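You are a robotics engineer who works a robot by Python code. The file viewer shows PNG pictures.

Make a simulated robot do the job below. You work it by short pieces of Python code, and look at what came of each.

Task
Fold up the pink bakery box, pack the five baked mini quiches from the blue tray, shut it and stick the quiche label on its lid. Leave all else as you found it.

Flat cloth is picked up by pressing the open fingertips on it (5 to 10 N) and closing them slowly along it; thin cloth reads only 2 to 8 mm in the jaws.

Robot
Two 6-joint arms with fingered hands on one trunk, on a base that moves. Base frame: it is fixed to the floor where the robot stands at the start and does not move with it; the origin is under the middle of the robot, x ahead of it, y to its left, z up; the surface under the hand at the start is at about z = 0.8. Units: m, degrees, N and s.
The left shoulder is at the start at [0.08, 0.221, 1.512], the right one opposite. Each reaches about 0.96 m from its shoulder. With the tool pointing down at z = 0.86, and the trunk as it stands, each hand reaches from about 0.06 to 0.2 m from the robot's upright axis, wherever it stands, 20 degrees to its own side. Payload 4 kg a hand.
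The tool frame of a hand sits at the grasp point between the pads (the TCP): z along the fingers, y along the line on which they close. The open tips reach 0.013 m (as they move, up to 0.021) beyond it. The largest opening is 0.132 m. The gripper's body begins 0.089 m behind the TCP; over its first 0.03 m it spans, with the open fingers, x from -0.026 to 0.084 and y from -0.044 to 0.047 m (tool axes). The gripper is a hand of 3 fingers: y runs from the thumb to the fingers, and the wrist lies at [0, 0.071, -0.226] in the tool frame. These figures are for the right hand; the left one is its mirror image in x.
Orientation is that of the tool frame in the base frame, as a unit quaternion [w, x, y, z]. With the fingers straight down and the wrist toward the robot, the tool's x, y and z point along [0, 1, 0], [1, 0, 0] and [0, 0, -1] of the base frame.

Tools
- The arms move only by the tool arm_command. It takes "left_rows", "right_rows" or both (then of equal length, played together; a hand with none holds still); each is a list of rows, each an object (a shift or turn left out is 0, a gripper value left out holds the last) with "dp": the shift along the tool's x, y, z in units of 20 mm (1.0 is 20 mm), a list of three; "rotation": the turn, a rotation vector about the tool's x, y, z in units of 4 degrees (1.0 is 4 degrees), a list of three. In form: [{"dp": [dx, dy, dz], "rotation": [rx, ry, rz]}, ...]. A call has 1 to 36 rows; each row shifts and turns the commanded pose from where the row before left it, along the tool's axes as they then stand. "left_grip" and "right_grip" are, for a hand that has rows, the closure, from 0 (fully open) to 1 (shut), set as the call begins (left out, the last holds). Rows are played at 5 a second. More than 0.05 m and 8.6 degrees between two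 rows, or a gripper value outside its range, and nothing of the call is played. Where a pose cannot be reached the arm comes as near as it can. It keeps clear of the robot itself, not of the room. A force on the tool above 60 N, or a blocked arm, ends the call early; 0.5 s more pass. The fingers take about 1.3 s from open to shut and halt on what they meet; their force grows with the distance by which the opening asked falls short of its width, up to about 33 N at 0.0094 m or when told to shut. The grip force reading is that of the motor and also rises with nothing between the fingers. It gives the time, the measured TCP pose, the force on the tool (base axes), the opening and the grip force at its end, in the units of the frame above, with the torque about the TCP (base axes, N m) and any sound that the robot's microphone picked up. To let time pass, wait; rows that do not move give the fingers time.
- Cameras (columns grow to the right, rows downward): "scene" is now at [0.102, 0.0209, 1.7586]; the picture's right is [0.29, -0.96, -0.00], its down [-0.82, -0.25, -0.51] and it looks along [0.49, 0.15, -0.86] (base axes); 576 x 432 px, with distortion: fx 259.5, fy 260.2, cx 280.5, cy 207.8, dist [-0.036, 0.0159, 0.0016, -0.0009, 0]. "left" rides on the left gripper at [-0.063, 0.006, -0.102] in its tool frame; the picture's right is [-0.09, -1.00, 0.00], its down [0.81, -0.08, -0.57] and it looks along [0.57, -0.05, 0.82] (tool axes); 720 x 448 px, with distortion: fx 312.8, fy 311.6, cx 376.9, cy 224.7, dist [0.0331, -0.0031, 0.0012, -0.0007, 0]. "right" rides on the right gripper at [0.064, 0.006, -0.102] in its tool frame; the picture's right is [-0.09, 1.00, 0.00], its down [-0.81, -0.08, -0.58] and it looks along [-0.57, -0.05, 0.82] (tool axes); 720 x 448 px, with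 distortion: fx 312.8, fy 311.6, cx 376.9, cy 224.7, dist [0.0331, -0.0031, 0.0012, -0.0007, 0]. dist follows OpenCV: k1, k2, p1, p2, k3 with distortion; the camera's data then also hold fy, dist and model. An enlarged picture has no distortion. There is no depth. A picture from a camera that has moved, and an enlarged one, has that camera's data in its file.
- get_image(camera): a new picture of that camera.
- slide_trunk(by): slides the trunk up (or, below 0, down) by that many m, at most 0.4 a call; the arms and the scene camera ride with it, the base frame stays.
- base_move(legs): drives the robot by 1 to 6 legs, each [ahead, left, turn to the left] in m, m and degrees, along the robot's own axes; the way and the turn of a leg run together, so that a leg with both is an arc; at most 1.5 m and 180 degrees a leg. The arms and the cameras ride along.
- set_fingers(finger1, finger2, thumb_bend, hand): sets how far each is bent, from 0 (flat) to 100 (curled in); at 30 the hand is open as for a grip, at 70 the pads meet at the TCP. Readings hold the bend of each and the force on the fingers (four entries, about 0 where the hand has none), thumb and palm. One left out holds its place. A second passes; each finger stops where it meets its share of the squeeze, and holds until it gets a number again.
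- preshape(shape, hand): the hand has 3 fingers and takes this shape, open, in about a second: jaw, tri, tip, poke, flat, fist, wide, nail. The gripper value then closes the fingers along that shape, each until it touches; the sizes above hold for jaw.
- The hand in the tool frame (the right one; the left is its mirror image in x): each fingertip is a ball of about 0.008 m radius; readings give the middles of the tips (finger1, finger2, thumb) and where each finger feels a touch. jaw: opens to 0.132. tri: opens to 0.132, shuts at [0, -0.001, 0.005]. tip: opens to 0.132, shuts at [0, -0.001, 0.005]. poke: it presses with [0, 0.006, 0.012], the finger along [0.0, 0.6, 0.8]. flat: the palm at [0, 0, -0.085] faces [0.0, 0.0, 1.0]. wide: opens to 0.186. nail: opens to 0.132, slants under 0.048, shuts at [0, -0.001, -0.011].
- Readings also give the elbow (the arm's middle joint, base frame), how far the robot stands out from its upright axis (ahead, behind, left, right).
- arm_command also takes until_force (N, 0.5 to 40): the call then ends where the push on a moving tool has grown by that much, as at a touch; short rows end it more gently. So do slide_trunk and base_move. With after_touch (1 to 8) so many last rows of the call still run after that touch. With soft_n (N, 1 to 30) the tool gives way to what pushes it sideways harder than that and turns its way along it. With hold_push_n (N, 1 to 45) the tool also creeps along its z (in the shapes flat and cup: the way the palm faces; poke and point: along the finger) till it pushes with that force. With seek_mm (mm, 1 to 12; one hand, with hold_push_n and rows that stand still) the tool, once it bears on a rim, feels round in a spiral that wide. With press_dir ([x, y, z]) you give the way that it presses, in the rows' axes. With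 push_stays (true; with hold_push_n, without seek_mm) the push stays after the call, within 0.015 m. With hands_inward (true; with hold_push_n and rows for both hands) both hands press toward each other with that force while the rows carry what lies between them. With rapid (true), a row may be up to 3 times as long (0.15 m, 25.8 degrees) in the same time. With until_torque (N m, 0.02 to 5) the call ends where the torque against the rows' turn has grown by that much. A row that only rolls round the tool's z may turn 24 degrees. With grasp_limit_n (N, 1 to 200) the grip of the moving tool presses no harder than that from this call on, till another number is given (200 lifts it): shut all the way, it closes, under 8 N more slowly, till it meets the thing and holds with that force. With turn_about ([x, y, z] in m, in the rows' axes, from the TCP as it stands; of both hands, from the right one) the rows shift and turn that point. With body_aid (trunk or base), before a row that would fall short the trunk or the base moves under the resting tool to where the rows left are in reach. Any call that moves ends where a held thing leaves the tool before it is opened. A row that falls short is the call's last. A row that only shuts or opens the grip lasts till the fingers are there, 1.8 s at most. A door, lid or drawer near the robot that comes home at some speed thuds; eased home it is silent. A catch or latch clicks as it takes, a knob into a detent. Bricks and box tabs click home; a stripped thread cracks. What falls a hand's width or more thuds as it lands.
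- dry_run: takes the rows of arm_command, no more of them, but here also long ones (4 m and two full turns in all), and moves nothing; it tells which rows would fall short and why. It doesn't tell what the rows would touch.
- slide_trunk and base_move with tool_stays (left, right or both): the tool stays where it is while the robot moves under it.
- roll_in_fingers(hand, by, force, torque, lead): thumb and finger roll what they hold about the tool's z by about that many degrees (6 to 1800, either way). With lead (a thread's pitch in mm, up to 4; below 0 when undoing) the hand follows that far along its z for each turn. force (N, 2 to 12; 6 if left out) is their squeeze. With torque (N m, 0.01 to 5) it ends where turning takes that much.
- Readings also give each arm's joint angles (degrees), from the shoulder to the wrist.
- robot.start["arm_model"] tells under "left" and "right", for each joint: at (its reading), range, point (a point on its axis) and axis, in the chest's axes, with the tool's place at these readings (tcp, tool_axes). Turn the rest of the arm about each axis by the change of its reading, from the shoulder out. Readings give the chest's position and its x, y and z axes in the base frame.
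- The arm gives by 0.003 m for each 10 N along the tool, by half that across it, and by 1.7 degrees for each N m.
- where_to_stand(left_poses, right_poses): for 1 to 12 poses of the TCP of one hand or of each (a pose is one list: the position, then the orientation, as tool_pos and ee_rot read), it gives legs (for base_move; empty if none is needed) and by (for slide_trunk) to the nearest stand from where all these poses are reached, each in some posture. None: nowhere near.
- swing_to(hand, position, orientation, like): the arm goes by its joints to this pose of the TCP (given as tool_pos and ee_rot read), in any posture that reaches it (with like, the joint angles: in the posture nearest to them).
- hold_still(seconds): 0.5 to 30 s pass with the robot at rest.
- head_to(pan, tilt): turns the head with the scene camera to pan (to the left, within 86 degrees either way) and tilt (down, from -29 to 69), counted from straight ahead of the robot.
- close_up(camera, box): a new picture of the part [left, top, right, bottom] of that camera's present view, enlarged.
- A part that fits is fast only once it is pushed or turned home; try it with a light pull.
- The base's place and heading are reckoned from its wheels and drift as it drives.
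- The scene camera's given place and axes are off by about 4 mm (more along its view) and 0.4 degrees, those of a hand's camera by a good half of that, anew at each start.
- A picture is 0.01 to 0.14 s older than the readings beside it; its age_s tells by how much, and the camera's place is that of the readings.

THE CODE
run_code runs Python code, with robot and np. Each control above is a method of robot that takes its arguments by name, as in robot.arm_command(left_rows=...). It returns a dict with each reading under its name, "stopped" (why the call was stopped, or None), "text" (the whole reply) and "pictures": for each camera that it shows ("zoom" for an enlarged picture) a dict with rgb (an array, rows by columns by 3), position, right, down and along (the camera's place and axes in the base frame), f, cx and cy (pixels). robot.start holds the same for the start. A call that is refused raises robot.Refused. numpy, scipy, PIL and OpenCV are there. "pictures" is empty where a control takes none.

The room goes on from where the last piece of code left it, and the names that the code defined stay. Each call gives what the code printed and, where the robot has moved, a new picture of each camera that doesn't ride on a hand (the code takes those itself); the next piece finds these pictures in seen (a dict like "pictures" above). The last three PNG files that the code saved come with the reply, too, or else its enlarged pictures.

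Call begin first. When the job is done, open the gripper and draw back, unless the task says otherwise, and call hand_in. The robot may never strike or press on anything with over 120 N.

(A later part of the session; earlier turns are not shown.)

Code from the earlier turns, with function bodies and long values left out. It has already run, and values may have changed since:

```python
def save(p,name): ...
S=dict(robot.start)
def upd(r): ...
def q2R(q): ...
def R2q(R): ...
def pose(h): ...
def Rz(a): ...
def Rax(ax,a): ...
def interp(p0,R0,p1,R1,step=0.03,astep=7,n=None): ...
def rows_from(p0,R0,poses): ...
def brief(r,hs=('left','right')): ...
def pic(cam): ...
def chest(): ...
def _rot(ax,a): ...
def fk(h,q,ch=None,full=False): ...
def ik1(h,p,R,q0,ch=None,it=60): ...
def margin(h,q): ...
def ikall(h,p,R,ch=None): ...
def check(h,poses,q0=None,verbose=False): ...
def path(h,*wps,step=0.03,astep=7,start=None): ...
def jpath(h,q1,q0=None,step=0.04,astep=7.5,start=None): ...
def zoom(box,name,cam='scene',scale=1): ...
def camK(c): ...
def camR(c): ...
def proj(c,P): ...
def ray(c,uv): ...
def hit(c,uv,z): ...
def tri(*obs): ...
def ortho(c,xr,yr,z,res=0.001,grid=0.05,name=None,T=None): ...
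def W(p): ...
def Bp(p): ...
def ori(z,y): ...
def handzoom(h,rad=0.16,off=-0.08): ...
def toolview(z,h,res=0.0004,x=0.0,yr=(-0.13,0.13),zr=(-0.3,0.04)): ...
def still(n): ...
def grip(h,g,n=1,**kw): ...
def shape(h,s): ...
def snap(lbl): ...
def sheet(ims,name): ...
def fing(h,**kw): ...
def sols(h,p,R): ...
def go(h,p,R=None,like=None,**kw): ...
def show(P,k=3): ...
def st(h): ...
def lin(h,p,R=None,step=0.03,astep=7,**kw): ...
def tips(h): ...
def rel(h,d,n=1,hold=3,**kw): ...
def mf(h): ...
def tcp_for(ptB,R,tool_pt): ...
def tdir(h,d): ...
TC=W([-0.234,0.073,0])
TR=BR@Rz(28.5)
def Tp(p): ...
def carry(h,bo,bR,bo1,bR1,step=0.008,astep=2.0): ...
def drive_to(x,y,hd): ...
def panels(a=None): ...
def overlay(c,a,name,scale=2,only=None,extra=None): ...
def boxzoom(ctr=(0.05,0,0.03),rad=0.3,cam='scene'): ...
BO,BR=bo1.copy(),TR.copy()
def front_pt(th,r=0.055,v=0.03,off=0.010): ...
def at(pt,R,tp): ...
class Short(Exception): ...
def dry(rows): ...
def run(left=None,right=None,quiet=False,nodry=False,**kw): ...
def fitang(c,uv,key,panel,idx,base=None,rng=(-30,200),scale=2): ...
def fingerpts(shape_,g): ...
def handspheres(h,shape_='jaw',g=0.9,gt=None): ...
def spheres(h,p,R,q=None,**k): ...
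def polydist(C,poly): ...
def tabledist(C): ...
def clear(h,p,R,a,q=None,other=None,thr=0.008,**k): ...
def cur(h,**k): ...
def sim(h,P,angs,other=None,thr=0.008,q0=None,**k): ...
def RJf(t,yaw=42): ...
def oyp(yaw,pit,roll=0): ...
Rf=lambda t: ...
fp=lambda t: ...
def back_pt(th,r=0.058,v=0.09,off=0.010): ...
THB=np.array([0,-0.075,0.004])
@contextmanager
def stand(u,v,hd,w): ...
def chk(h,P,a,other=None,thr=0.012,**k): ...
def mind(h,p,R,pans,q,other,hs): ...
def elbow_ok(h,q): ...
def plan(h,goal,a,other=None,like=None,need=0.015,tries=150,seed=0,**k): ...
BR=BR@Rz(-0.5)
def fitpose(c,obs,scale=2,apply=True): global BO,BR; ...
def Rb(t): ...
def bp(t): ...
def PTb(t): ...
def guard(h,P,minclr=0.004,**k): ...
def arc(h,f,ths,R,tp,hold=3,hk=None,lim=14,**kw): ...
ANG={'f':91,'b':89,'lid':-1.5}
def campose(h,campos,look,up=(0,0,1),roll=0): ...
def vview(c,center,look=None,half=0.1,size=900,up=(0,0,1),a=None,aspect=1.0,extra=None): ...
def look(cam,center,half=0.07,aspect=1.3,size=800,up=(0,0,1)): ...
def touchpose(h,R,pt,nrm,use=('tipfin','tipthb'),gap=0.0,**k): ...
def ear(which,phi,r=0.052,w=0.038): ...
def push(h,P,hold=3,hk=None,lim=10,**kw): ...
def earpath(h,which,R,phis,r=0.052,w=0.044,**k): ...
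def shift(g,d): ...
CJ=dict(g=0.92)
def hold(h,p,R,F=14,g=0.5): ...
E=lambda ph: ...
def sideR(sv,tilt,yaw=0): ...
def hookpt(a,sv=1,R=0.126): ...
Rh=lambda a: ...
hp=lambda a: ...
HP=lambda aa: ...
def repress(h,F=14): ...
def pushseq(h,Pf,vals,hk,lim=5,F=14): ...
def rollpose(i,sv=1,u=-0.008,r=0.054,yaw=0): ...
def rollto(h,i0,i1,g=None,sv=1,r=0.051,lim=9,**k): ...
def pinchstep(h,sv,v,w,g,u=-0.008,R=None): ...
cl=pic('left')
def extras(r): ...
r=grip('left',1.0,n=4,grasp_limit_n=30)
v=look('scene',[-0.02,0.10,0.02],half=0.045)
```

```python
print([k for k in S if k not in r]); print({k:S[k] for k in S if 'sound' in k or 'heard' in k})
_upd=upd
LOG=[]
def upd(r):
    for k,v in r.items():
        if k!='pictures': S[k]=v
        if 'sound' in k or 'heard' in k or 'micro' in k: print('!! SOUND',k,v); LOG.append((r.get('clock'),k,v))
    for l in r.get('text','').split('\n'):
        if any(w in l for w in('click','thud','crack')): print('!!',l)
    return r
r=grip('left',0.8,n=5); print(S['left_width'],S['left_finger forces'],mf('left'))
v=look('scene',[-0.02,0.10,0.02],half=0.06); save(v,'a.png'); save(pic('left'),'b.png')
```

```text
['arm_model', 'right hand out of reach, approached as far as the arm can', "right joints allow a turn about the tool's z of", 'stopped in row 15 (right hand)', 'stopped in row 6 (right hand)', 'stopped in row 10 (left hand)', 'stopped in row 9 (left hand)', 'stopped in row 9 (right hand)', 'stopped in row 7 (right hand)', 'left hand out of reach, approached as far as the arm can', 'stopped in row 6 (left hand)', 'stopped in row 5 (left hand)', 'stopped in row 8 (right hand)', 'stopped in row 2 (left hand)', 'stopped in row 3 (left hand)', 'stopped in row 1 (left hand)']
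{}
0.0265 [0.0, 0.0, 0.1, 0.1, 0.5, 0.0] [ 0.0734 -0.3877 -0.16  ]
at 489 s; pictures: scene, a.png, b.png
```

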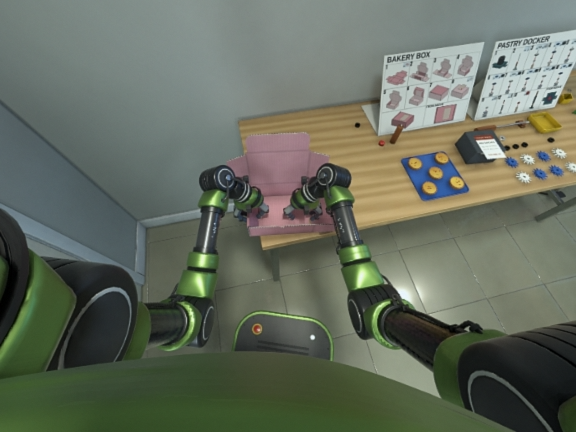

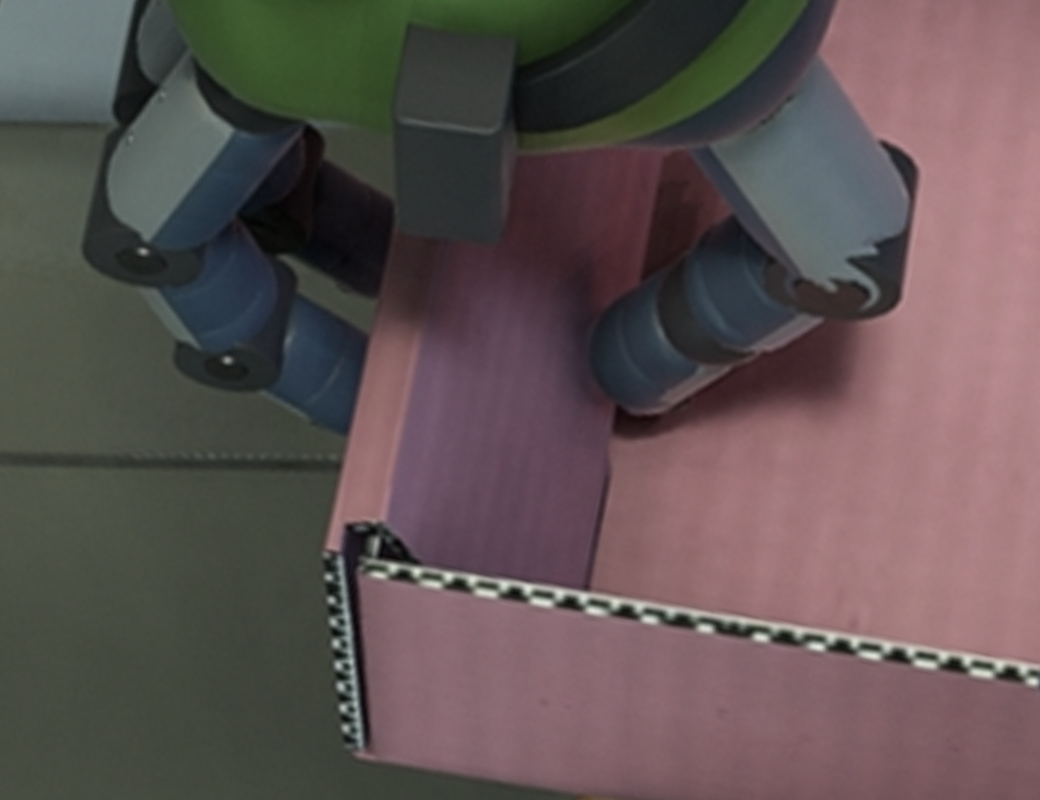

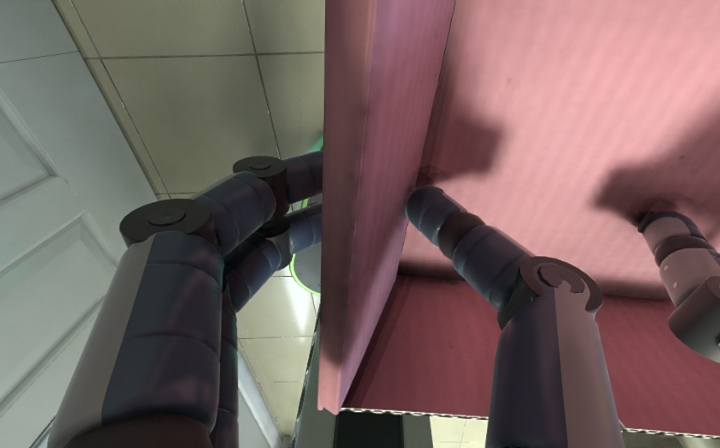

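```python
r=grip('left',0.88,n=3); r=grip('left',0.94,n=3); r=grip('left',1.0,n=3,grasp_limit_n=15); st('left'); print(r.get('left_touch'))
z=robot.close_up(camera='right',box=[0,200,140,340])['pictures']['zoom']
save(vview(z,[-0.055,0.10,0.008],half=0.03,aspect=1.3,size=800),'a.png')
v=look('scene',[0.03,0.09,0.05],half=0.07); overlay(v,dict(ANG,oL=90,iL=180),'b.png',scale=1)
v=look('scene',[-0.06,0.10,0.05],half=0.035); save(v,'c.png')
```

```text
left B [-0.0085  0.1059  0.0292] z [-0.0021  0.004  -1.    ] y [0.0015 1.     0.004 ] F [0.6858 0.4239 0.1   ] w 0.0119 J [1.4, -0.1, 0.0, 103.5, -141.0, 93.3, -73.0] ff [5.5, 5.3, 0.0, 0.0, 10.8, 0.1]
[[-0.0107, 0.0042, 0.0041], [0.0119, 0.0053, 0.0039], [0.001, -0.0055, 0.0027]]
at 492 s; pictures: scene, a.png, b.png, c.png
```

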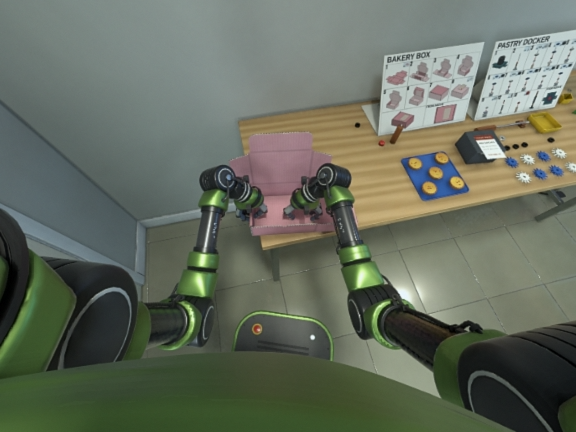

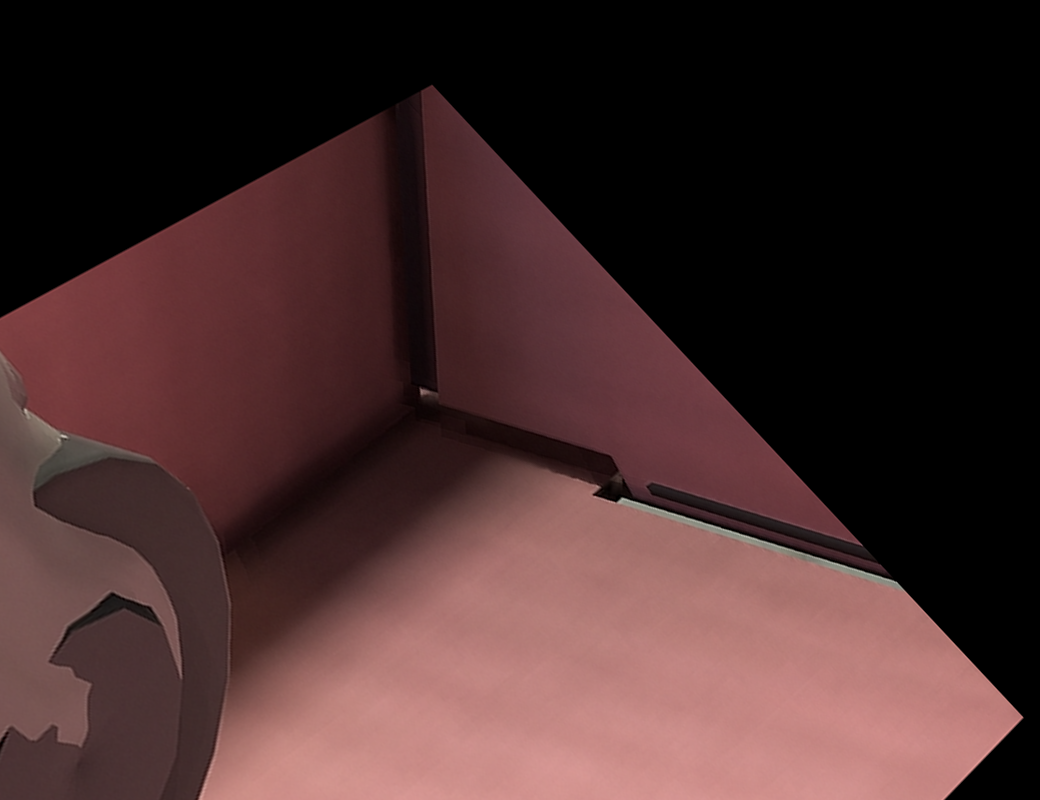

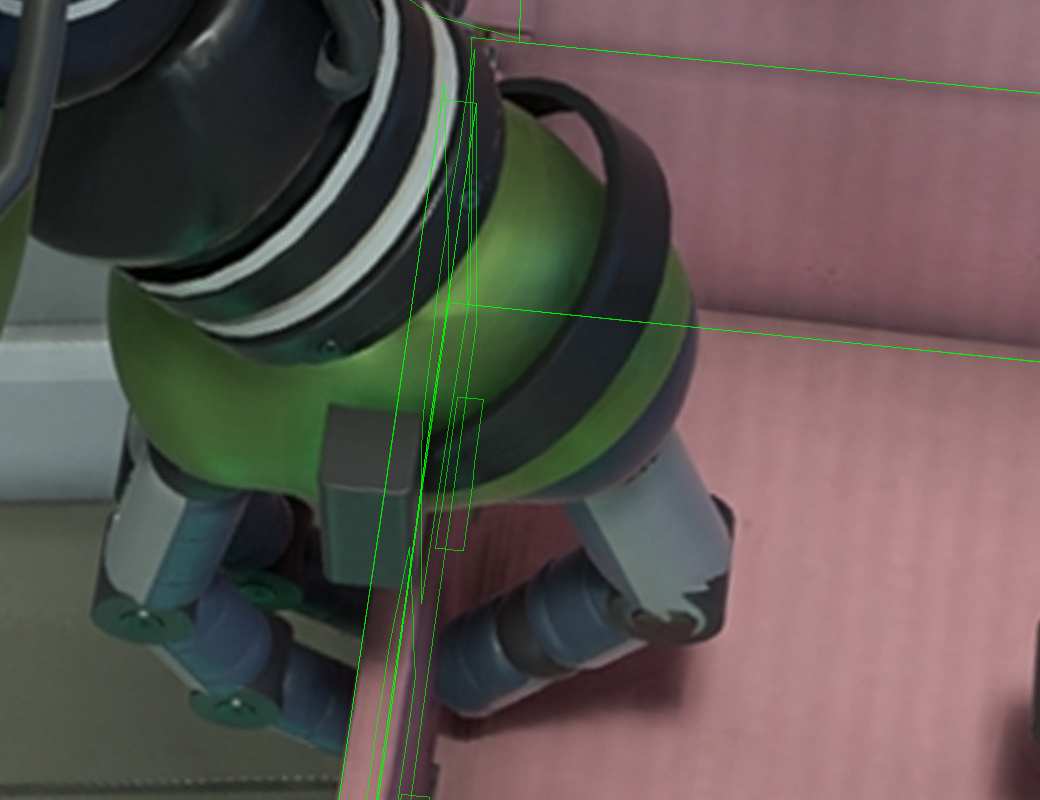

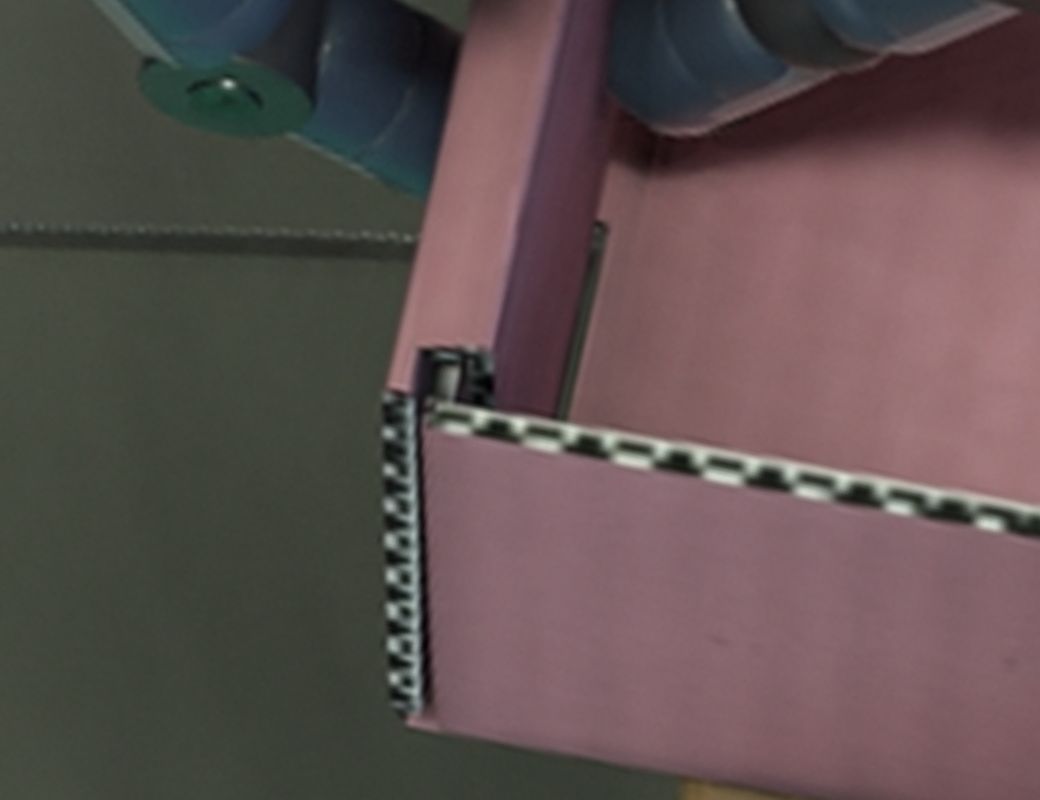

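```python
ANG.update(oL=90,iL=180,b=85)
rel('right',[0,0,0.012],n=2,hold=0)
P=path('right',(pose('right')[0]+np.array([0,0,0.10]),None),(W([-0.04,-0.2,0.15]),sideR(-1,15,-15))); print(chk('right',P,ANG,cur('left',g=0.95),thr=0.008,g=0.6)); run(right=P,quiet=True)
z=boxzoom((0.02,0,0.04),0.2); overlay(z,ANG,'a.png')
```

```text
([], array([   6.417 ,   10.9089,    0.    ,  105.9872, -120.7427,  108.1101,  -69.2897]))
at 495 s; pictures: scene, a.png
```

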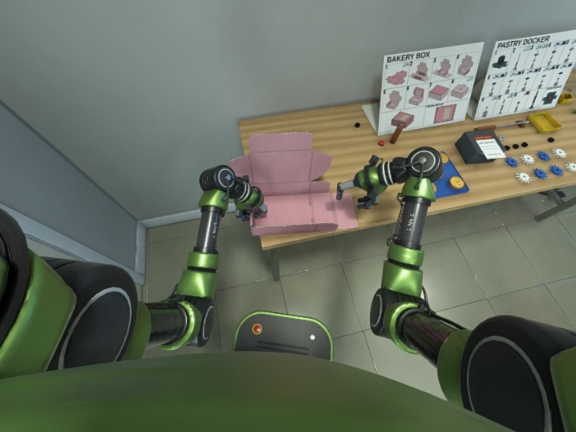

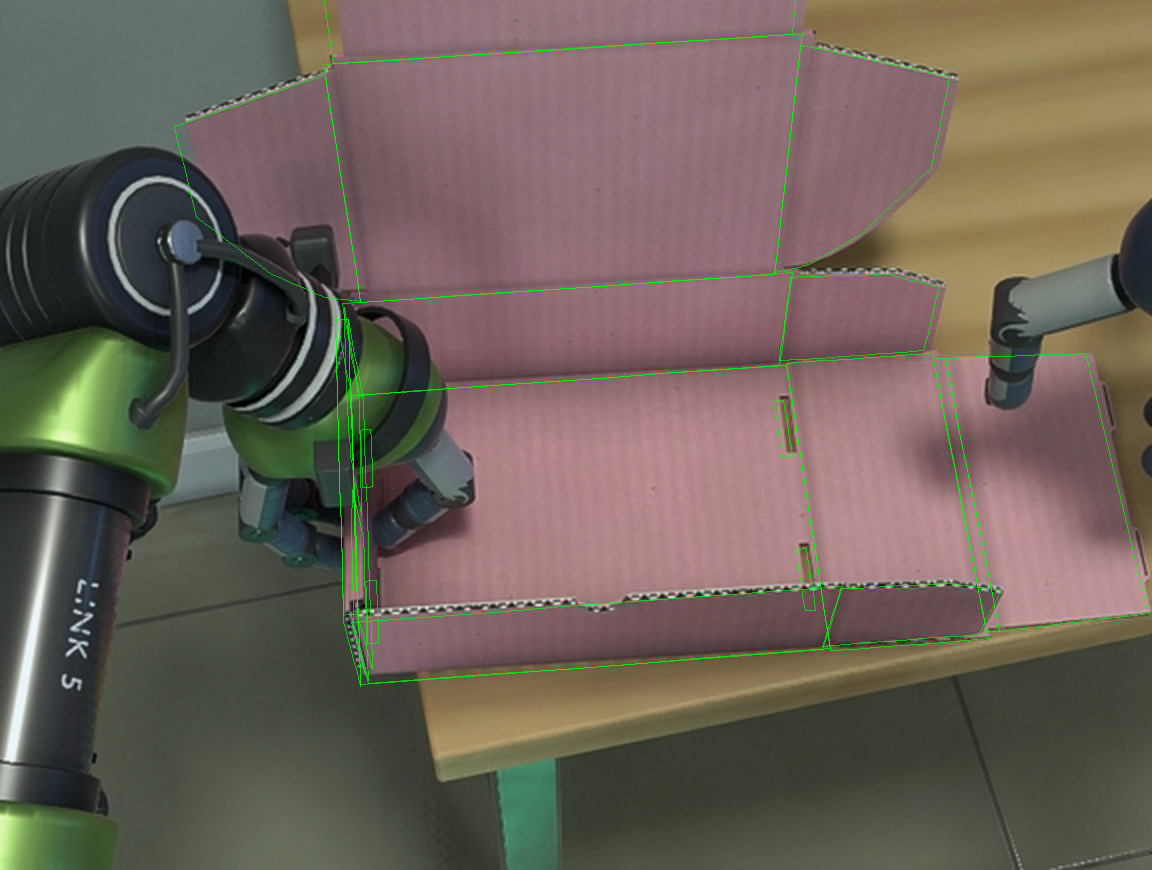

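```python
fitpose(z,[((789,424),(0.041,-0.1025,0.002)),((804,544),(-0.025,-0.1025,0.002)),((1093,354),(0.0715,-0.26,0.002)),((375,569),(-0.025,0.1025,0.002))])
P=plan('right',[42,12,0,105,-118,100,-62],ANG,cur('left',g=0.95),g=0.6); run(right=P,quiet=True); print(Tp(pose('right')[0]))
bo1=TC+TR@np.array([0.13,-0.20,0]); bR1=TR@Rz(-30)
P=carry('left',BO,BR,bo1,bR1,step=0.005,astep=1.2); print(len(P),check('left',P))
oldB=(BO,BR); BO,BR=bo1,bR1; print(clear('right',*pose('right'),ANG,S['right_joint angles'],thr=0.04,g=0.6))
run(left=P,quiet=True); st('left'); print(Bp(chest()[0]))
upd(robot.head_to(pan=-5,tilt=60))
z=boxzoom((0.02,0,0.04),0.21); overlay(z,ANG,'a.png')
```

```text
shift [ 0.0037 -0.0022 -1.0346] resid [-0.3 -0.2  0.6  0.4  0.4 -0.3 -0.6 -0. ]
plan right try 0 rows 7 q1 [  42.   12.  105. -118.  100.  -62.] end clearance 0.164
[-0.0587 -0.5314  0.1659]
22 (np.float64(4.727173627254232e-07), np.float64(19.142031548042226), array([  -7.9413,   20.6493,    0.    ,   76.0332, -139.8896,   95.8457,  -86.2511]))

left B [-0.0144  0.107   0.0283] z [-0.0028  0.0035 -1.    ] y [-0.0215  0.9998  0.0035] F [ 0.6761 -1.0114  1.7   ] w 0.0104 J [-8.2, 19.8, 0.0, 77.6, -139.9, 96.0, -85.4] ff [5.6, 5.1, 0.0, 0.1, 11.2, 0.0]
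[-0.5634 -0.0673  0.5887]
at 505 s; pictures: scene, a.png
```

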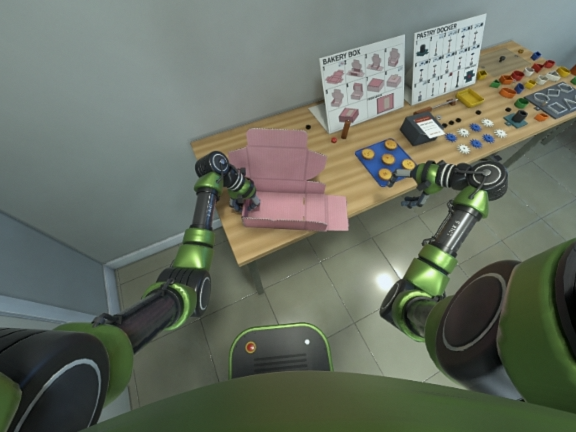

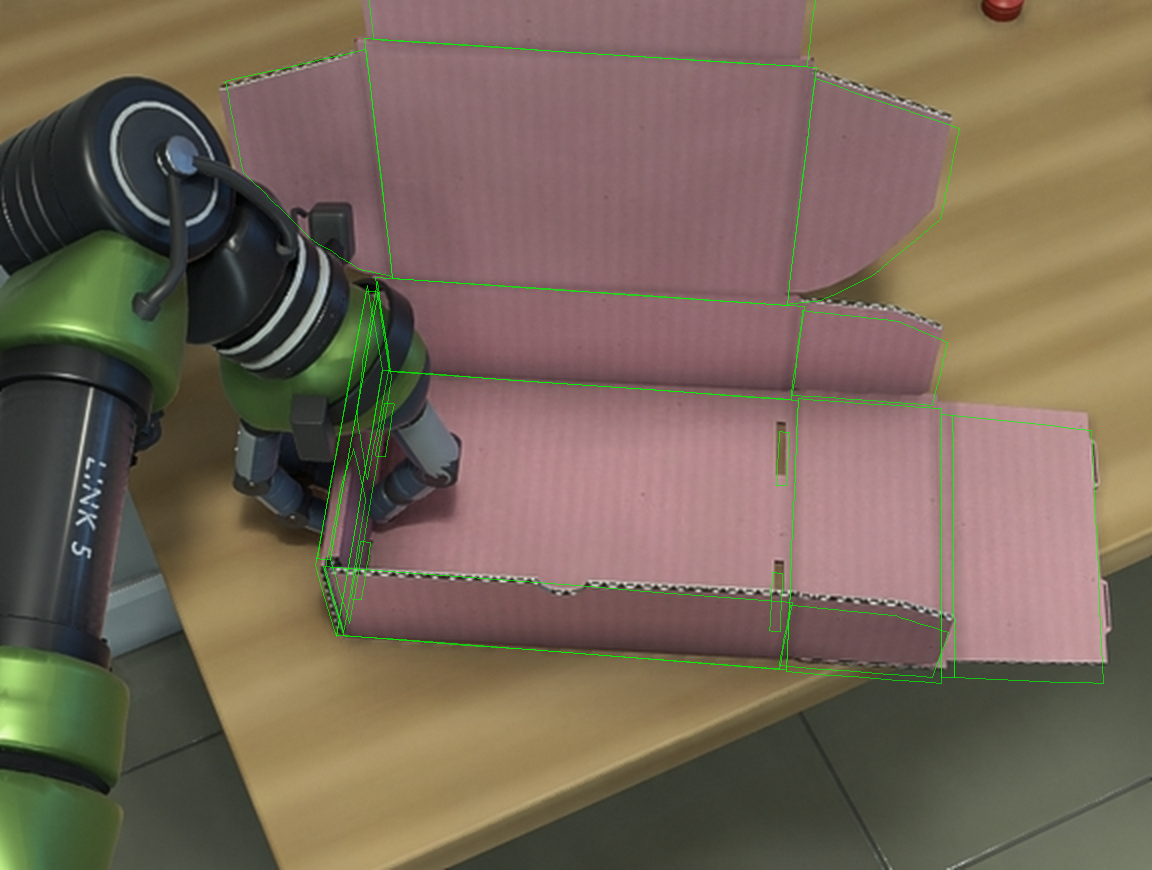

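```python
fitpose(z,[((781,448),(0.041,-0.1025,0.002)),((779,561),(-0.025,-0.1025,0.002)),((1087,413),(0.0715,-0.26,0.002)),((1107,661),(-0.0715,-0.26,0.002)),((331,568),(-0.0783,0.1055,0.075))])
st('left')
RLp=sideR(1,16); pL=W([-0.010,0.1055,0.028])
oth=spheres('left',pL,RLp,ik1('left',pL,RLp,S['left_joint angles'])[0],g=0.95)
print(clear('left',pL,RLp,ANG,thr=0.008,g=0.95))
for RR,uR in ((sideR(-1,0),-0.055),(sideR(-1,8),-0.055),(sideR(-1,8,-15),-0.055)):
    g=at([uR,0.1035,0.086],RR,THB); ss=ikall('right',*g); print([np.round(s).astype(int).tolist() for s in ss],clear('right',*g,ANG,ss[0],oth,thr=0.015,g=0))
```

```text
shift [ 0.0028 -0.0002  1.7762] resid [ 0.4 -0.6  1.2  0.4 -0.2 -1.9  0.7  1.5 -2.  -0. ]
left B [-0.0139  0.1079  0.0285] z [-0.0027  0.0035 -1.    ] y [0.0095 0.9999 0.0035] F [ 0.5205 -1.5163  2.1   ] w 0.0099 J [-8.2, 19.9, 0.0, 77.6, -139.9, 96.1, -85.3] ff [5.4, 5.3, 0.1, 0.0, 11.3, 0.0]
tipfin/oL:-5 tipthb/iL:-3 tipfin/efL:-1 tipthb/efL:-1 thb2/iL:-0 fin2/oL:-0 tipfin/ebL:-0 tipfin/iL:1 thb2/efL:2 tipthb/oL:3
[[-20, 14, 0, 96, 35, -89, 124], [-20, 14, 0, 96, -145, 89, -56]] tipthb/sL:2 tipthb/iL:2 tipthb/oL:3 tipfin/f:6 tipthb/efL:6 thb2/sL:8 thb2/iL:8 thb2/oL:9 fin2/f:10 thb2/efL:12
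[[-16, 11, 0, 96, 43, -84, 119], [-16, 11, 0, 96, -137, 84, -61]] tipthb/sL:2 tipthb/iL:2 tipfin/f:2 fin2/f:2 tipthb/oL:3 tipthb/efL:6 thb2/sL:7 thb2/iL:7 thb2/oL:9 thb2/efL:12
[[-20, 6, 0, 103, 34, -75, 134], [-20, 6, 0, 103, -146, 75, -46]] fin2/f:-6 tipfin/f:-6 tipthb/sL:2 tipthb/iL:2 tipthb/oL:3 tipthb/efL:6 thb2/sL:7 thb2/iL:7 thb2/oL:9 fin1/f:9
at 505 s; pictures: none, as the robot has not moved
```

```python
grip('left',0.86)
run(left=path('left',(W([-0.008,0.1065,0.026]),sideR(1,14)),step=0.004,astep=3),quiet=True)
grip('left',0.93,n=2); grip('left',1.0,n=3,grasp_limit_n=10); st('left')
RRt=sideR(-1,-3,10); grip('right',0)
g0=at([-0.053,0.1035,0.098],RRt,THB)
P=plan('right',shift(g0,[0,-0.06,0.03]),ANG,cur('left',g=0.95),g=0); run(right=P,quiet=True)
P=path('right',g0,step=0.012); print(chk('right',P,ANG,cur('left',g=0.95),thr=0.008,g=0)); run(right=P,quiet=True); print(tips('right'),tips('left'))
v=look('scene',[-0.04,0.10,0.07],half=0.05); save(v,'a.png'); save(pic('right'),'b.png'); save(pic('left'),'c.png')
```

```text
left B [-0.0074  0.1049  0.0267] z [-0.0012 -0.2428 -0.9701] y [ 0.0082  0.97   -0.2428] F [-0.57   -0.4529 -0.1   ] w 0.0122 J [-2.6, 21.4, 0.0, 71.0, -125.9, 96.0, -91.6] ff [3.2, 3.6, 0.1, 0.1, 6.8, 0.0]
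plan right try 0 rows 10 q1 [ -14.   17.  100. -142.  105.  -64.] end clearance 0.043
(['4/6 [-0.0396  0.0199  0.1106] thb1/o-palm:15', '5/6 [-0.04    0.0299  0.1059] thb1/o-palm:10'], array([ -20.0999,   18.878 ,    0.    ,   92.1579, -144.8713,   96.4906,  -63.2064]))
[[-0.0165 -0.0415  0.1072]
 [-0.04   -0.0453  0.1062]
 [-0.0532  0.1035  0.1004]] [[ 0.004   0.1147  0.0218]
 [-0.0196  0.1144  0.0201]
 [-0.0081  0.093   0.027 ]]
at 516 s; pictures: scene, a.png, b.png, c.png
```

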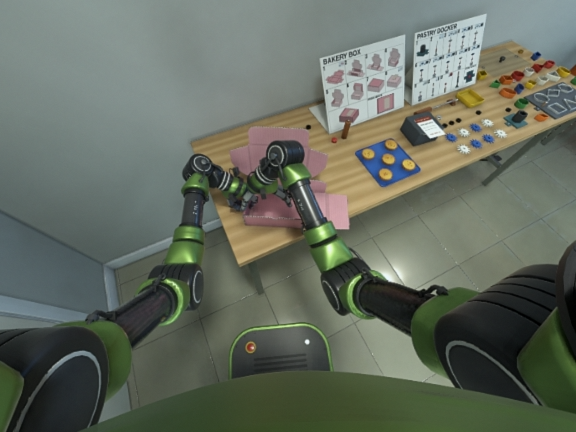

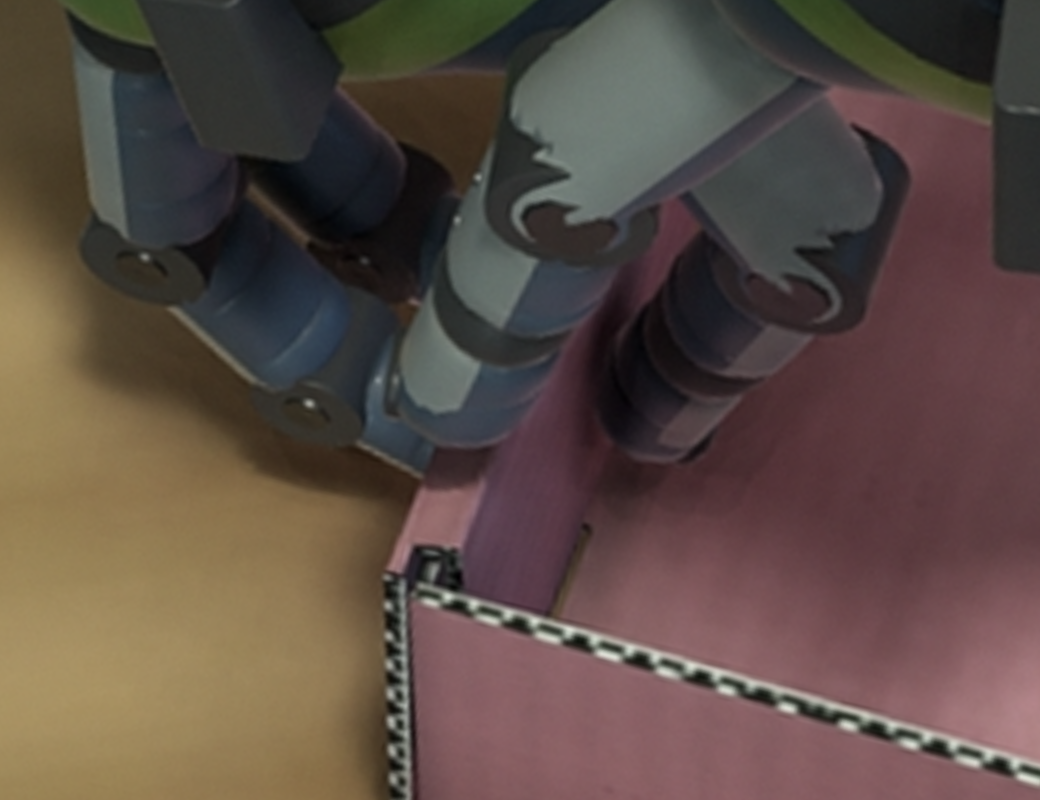

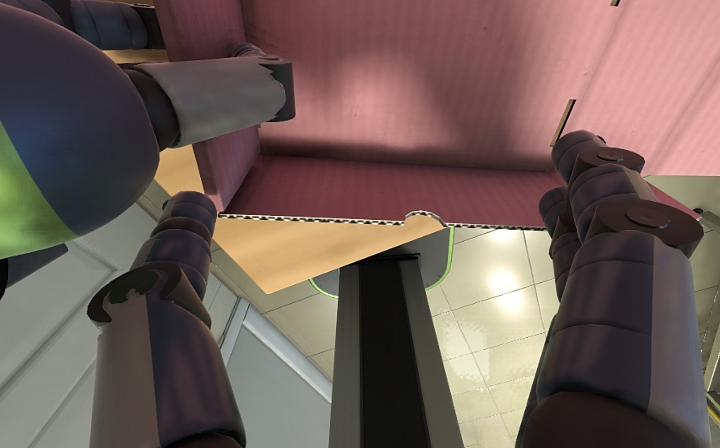

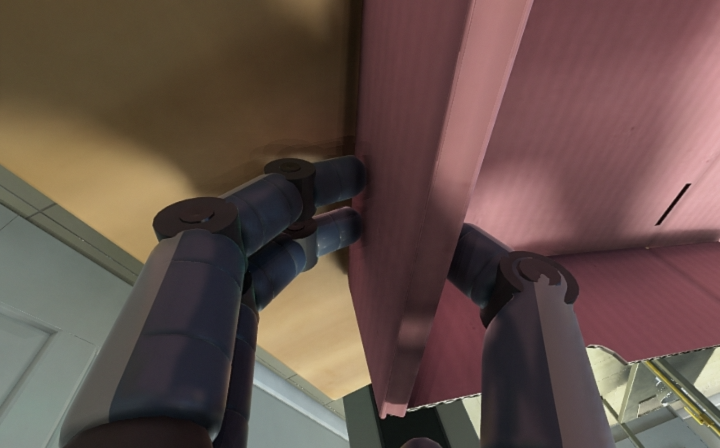

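```python
r=run(right=path('right',at([-0.053,0.102,0.092],RRt,THB),at([-0.053,0.102,0.078],RRt,THB),step=0.0015),until_force=3,quiet=True); print(r['stopped'])
for k in range(5):
    r=rel('right',[0,0,-0.0015],n=2,hold=3,until_force=15)
    print(tips('right')[2],mf('right'),r.get('right_touch'),'L',np.round(BR.T@np.array(S['left_wrist_force']),1),S['left_width'],extras(r))
    if mf('right')[2]>12 or LOG: break
v=look('scene',[-0.04,0.10,0.05],half=0.05); save(v,'a.png'); save(pic('left'),'c.png')
```

```text
stopped in row 14 (right hand): the force on the tool changed by as much as was asked; the commanded pose now lies on the row's line, as far along as the tool got
[-0.0533  0.1011  0.0856] [ 0.5421 -0.1324  3.07  ] [None, None, [0.0001, -0.0769, 0.0109]] L [-0.4  0.4  0.1] 0.0112 []
[-0.0527  0.1025  0.0859] [-0.6323 -1.3989  5.7   ] [None, None, [0.0004, -0.0764, 0.0113]] L [ 1.1  1.  -1.2] 0.0112 []
[-0.0528  0.1023  0.0858] [-0.7871 -1.4956  7.73  ] [None, None, [-0.0003, -0.0758, 0.0105]] L [-0.1  0.6  0. ] 0.0112 []
[-0.0534  0.1021  0.0848] [-1.0284 -1.3575  8.74  ] [None, None, [-0.0002, -0.0758, 0.0113]] L [0.2 1.7 0.3] 0.0112 []
[-0.0532  0.102   0.0846] [-1.2301 -1.4195  9.12  ] [None, None, [0.0002, -0.0759, 0.0102]] L [0.7 1.1 0.3] 0.0112 []
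at 525 s; pictures: scene, a.png, c.png
```

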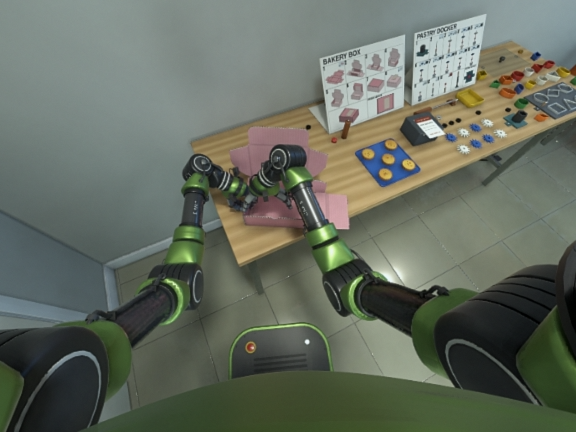

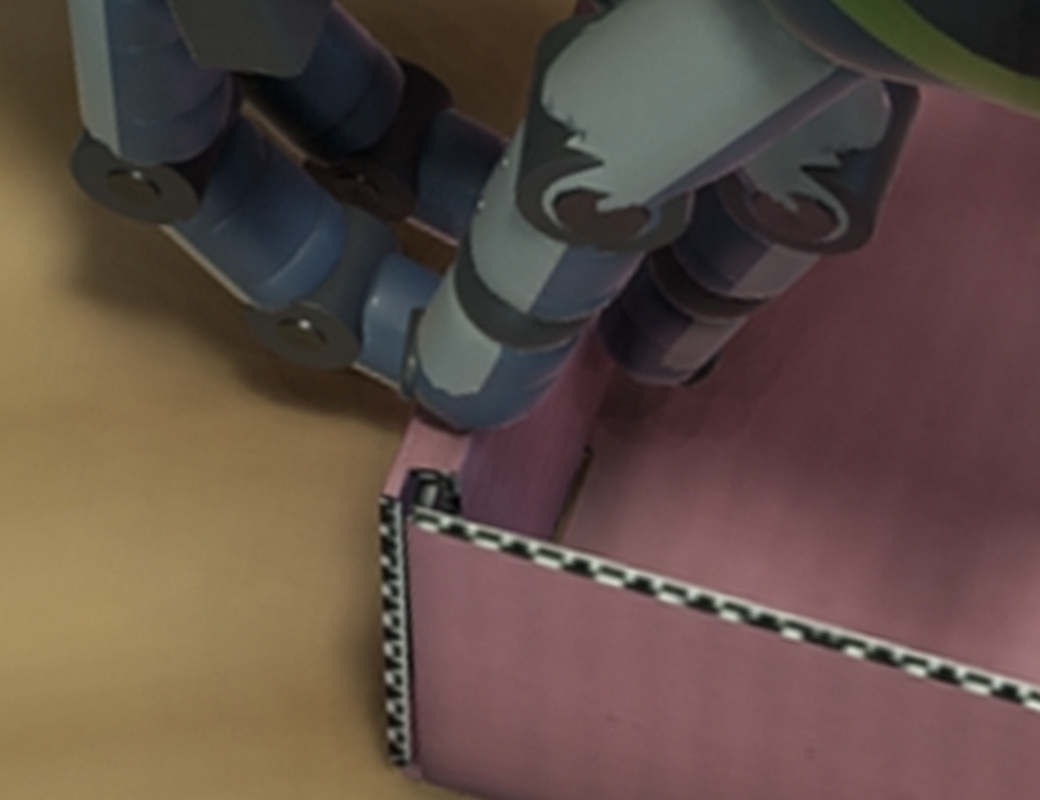

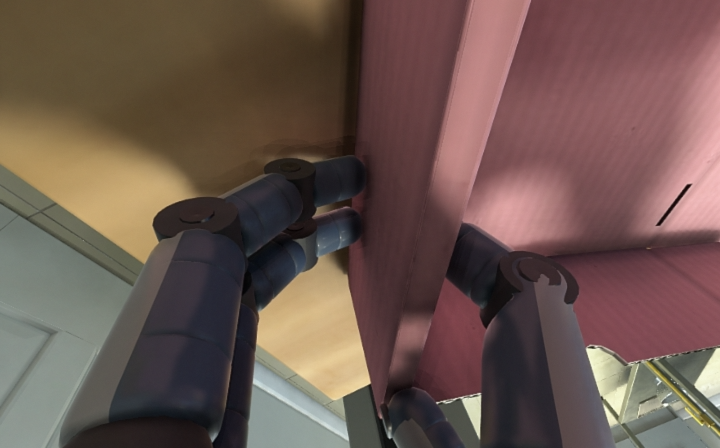

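```python
for k in range(8):
    r=rel('right',[0,0,-0.0015],n=2,hold=3,until_force=15)
    print(tips('right')[2],mf('right'),r.get('right_touch'),'L',np.round(BR.T@np.array(S['left_wrist_force']),1),S['left_width'],extras(r))
    if mf('right')[2]>19 or LOG: break
v=look('scene',[-0.04,0.10,0.05],half=0.05); save(v,'a.png'); save(pic('left'),'c.png')
```

```text
[-0.0514  0.1019  0.0847] [-0.0039 -1.8961 11.53  ] [None, None, [0.0005, -0.0762, 0.0097]] L [0.4 1.1 0.3] 0.0112 []
[-0.0517  0.101   0.0839] [ 0.5764 -2.121  12.93  ] [None, None, [0.0003, -0.0774, 0.0093]] L [ 0.4  1.6 -0.3] 0.0111 []
!! SOUND heard click, click
!! heard: click, click
[-0.053   0.1015  0.0835] [ 0.3559 -2.0068 15.27  ] [None, None, [-0.0002, -0.0761, 0.0101]] L [-0.3  2.3  0. ] 0.0112 ['heard: click, click']
at 529 s; pictures: scene, a.png, c.png
```

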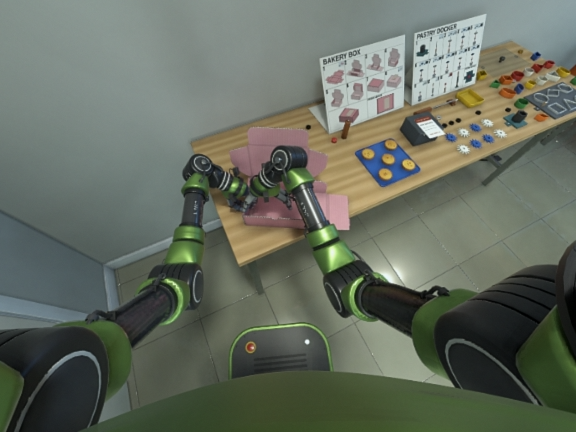

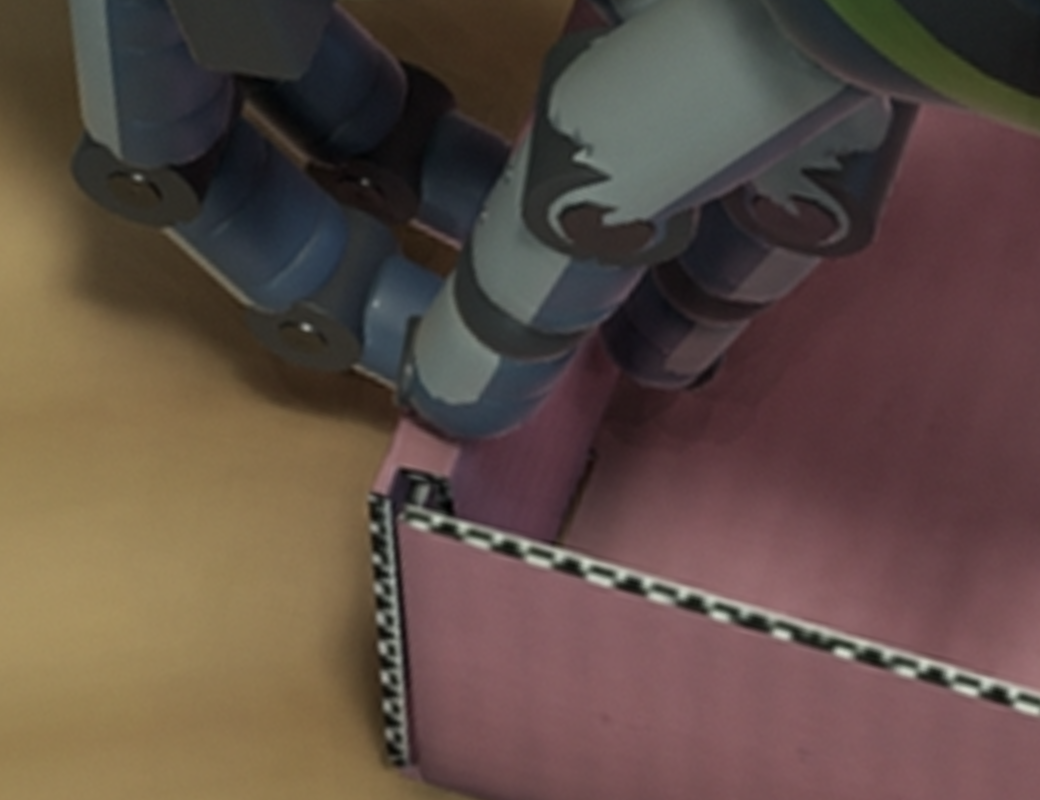

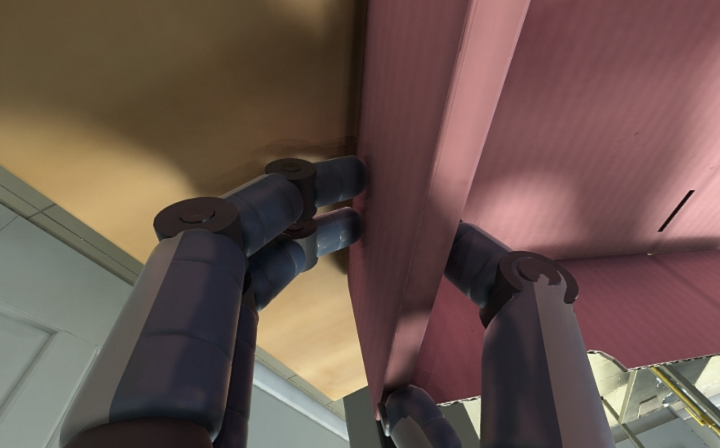

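```python
rel('right',[0,0,0.03],n=6,hold=0)
grip('left',0.7,n=3); print(S['left_finger forces'])
P=plan('right',(W([-0.06,-0.27,0.13]),sideR(-1,10,-10)),ANG,cur('left',g=0.7),g=0); run(right=P,quiet=True)
P=path('left',(W([-0.008,0.1065,0.03]),sideR(1,3)),(W([-0.015,0.1065,0.11]),sideR(1,3)),step=0.02); print(chk('left',P,ANG,None,thr=0.005,g=0.7)); run(left=P,quiet=True)
z=boxzoom((0.02,0,0.04),0.21); overlay(z,ANG,'a.png'); save(pic('left'),'c.png')
```

```text
[0.1, 0.1, 0.1, 0.0, 0.1, 0.0]
plan right try 0 rows 9 q1 [  25.    6.  110. -125.  112.  -73.] end clearance 0.079
([], array([  -6.9032,   21.8059,    0.    ,   87.0829, -135.1523,  104.4543,  -77.5613]))
at 538 s; pictures: scene, a.png, c.png
```

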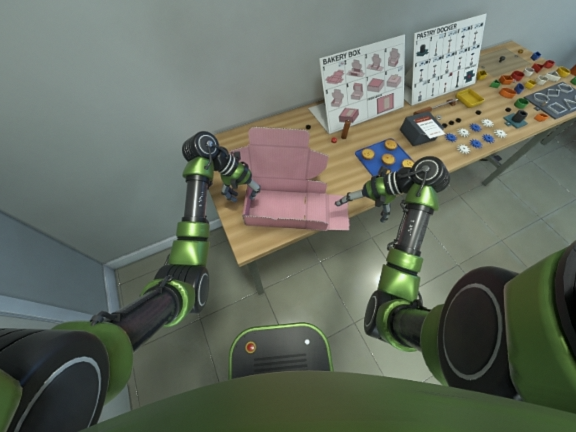

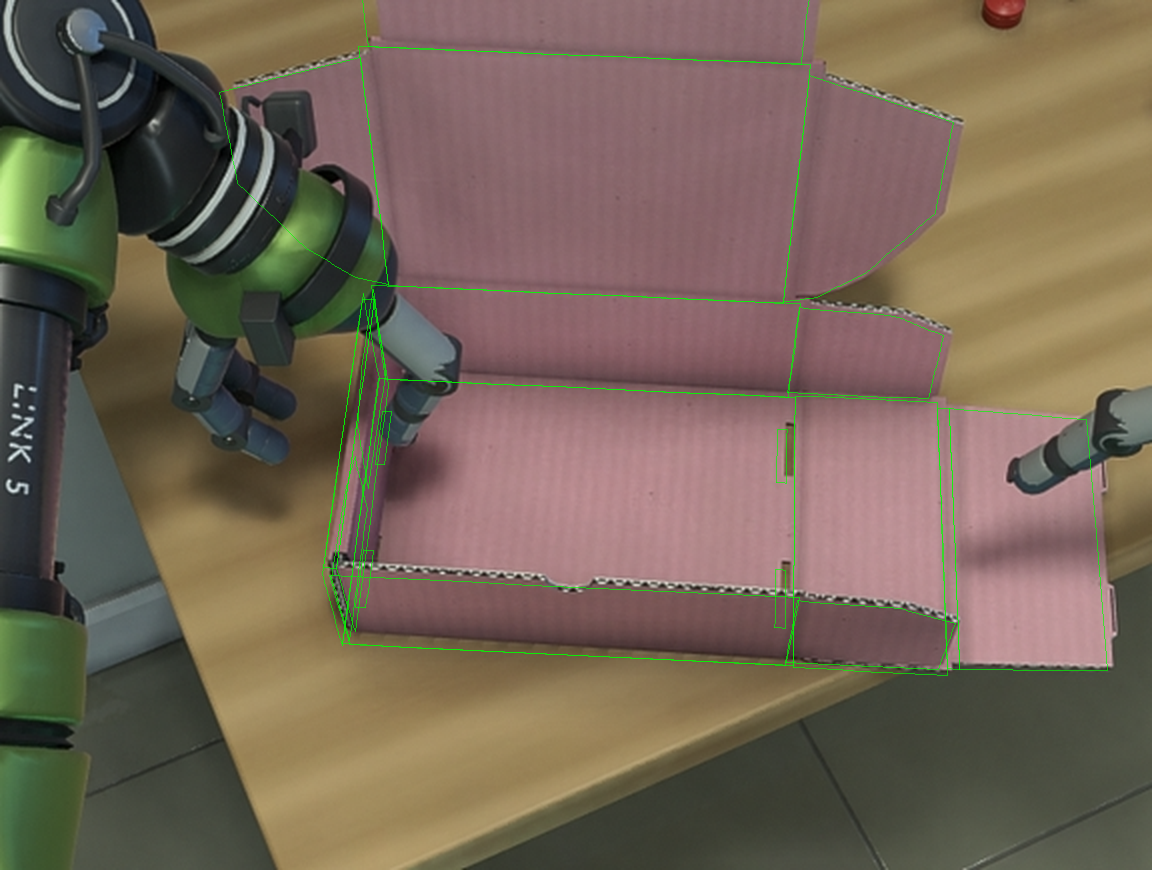

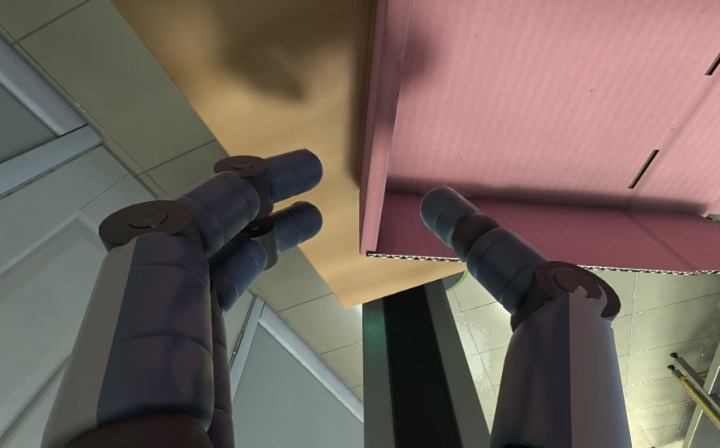

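```python
fitpose(z,[((789,450),(0.041,-0.1025,0.002)),((786,562),(-0.025,-0.1025,0.002)),((1113,665),(-0.0715,-0.26,0.002)),((340,564),(-0.0783,0.1055,0.075)),((945,399),(0.078,-0.183,0.002))])
run(left=path('left',(W([-0.07,0.13,0.125]),sideR(1,3))),quiet=True)
r=upd(robot.base_move(legs=[[0.05,0,0]])); print(r['stopped'],Bp(chest()[0]))
RLH=sideR(1,0)
print(clear('left',W([-0.022,0.034,0.016]),RLH,ANG,thr=0.02,g=0.82))
oth=spheres('left',W([-0.022,0.034,0.016]),RLH,ik1('left',W([-0.022,0.034,0.016]),RLH,S['left_joint angles'])[0],g=0.82)
RE=oyp(90,26,-6); phis=[-12,0,20,45,70,90,105,129]
P=earpath('right','ebR',RE,phis,w=0.043,**CJ); ss=ikall('right',*P[0]); print([np.round(s).astype(int).tolist() for s in ss])
if ss: sim('right',P,[dict(ANG,ebR=max(f,0)) for f in phis],oth,thr=0.008,q0=ss[-1],**CJ)
for RT2 in (ori([0.22,0.0,-1],[0.0,-1,0]),):
    P=earpath('right','ebR',RT2,phis,r=0.058,w=0.018,use=('tipthb',),g=0); ss=ikall('right',*P[0]); print([np.round(s).astype(int).tolist() for s in ss])
    if ss: sim('right',P,[dict(ANG,ebR=max(f,0)) for f in phis],oth,thr=0.008,q0=ss[-1],g=0)
z=boxzoom((0.02,0,0.04),0.21); overlay(z,ANG,'a.png')
```

```text
shift [ 0.0047 -0.0034 -0.5374] resid [ 0.5 -0.9  1.3  0.5  0.7  1.  -2.7  0.6  0.4 -2.1]
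None [-0.5244 -0.045   0.589 ]
tipfin/base:2 tipthb/base:3 tipfin/table:4 tipthb/table:5 fin2/base:5 fin2/table:7 thb2/base:8 thb2/table:10 fin1/iL:13 fin1/efL:15
[[17, 23, 0, 63, 24, -87, -104], [17, 23, 0, 63, -156, 87, 76]]
0 [ 0.1083 -0.1564  0.0413] [  17   23   63 -156   87   76]  fin2/ebR:2 fin1/ebR:4 tipfin/ebR:5
1 [ 0.0989 -0.1619  0.0413] [  18   22   66 -156   88   76]  fin2/ebR:-7 tipfin/ebR:-4 fin1/ebR:1
2 [ 0.08   -0.1663  0.0413] [  18   19   70 -156   89   76]  fin2/ebR:-5 tipfin/ebR:-4 fin1/ebR:4
3 [ 0.0545 -0.161   0.0413] [  18   14   77 -156   91   77]  tipfin/ebR:-3 fin2/ebR:-3 fin1/ebR:7
4 [ 0.0336 -0.143   0.0413] [  17   10   82 -156   92   79]  tipfin/ebR:-1 fin2/ebR:-0
5 [ 0.0249 -0.1232  0.0413] [  14    9   84 -156   91   81]  tipfin/ebR:0 fin2/ebR:1
6 [ 0.0225 -0.1119  0.0413] [  13    8   85 -156   91   83]  tipfin/ebR:1 fin2/ebR:3
7 [ 0.0243 -0.0923  0.0413] [  10    8   85 -156   89   85]  tipfin/ebR:3 fin2/ebR:5
[[15, 13, 0, 84, 41, -91, 82], [15, 13, 0, 84, -139, 91, -98]]
0 [ 0.0968 -0.2348  0.0219] [  15   13   84 -139   91  -98]  thb1/ebR:-4 thb2/ebR:4 tipfin/table:6
1 [ 0.0849 -0.238   0.0219] [  16   12   87 -139   91  -98]  thb1/ebR:-9 thb2/ebR:-8 tipthb/ebR:-2 tipfin/table:6
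2 [ 0.0645 -0.2377  0.0219] [  16    8   91 -139   92  -97]  thb1/ebR:-10 thb2/ebR:-5 tipthb/ebR:-2 tipfin/table:6
3 [ 0.0412 -0.2276  0.0219] [  15    5   95 -139   92  -96]  thb1/ebR:-3 tipthb/ebR:-1 thb2/ebR:-1 tipfin/table:6
4 [ 0.0243 -0.2086  0.0219] [  12    2   99 -139   91  -94]  tipthb/ebR:-0 thb2/ebR:1 thb1/ebR:3 tipfin/table:6
5 [ 0.0176 -0.1893  0.0219] [  10    1  100 -140   90  -92]  tipthb/ebR:0 thb2/ebR:2 tipfin/iR:5 tipfin/table:6 thb1/ebR:8
6 [ 0.0172 -0.174   0.0219] [   7    1  100 -140   88  -90]  tipthb/ebR:1 thb2/ebR:3 tipfin/iR:4 tipfin/table:6
7 [ 0.0247 -0.1507  0.0219] [   4    2   99 -141   86  -88]  tipthb/ebR:1 cam/dR:3 thb2/ebR:4 tipfin/iR:4 tipfin/table:6
at 540 s; pictures: scene, a.png
```

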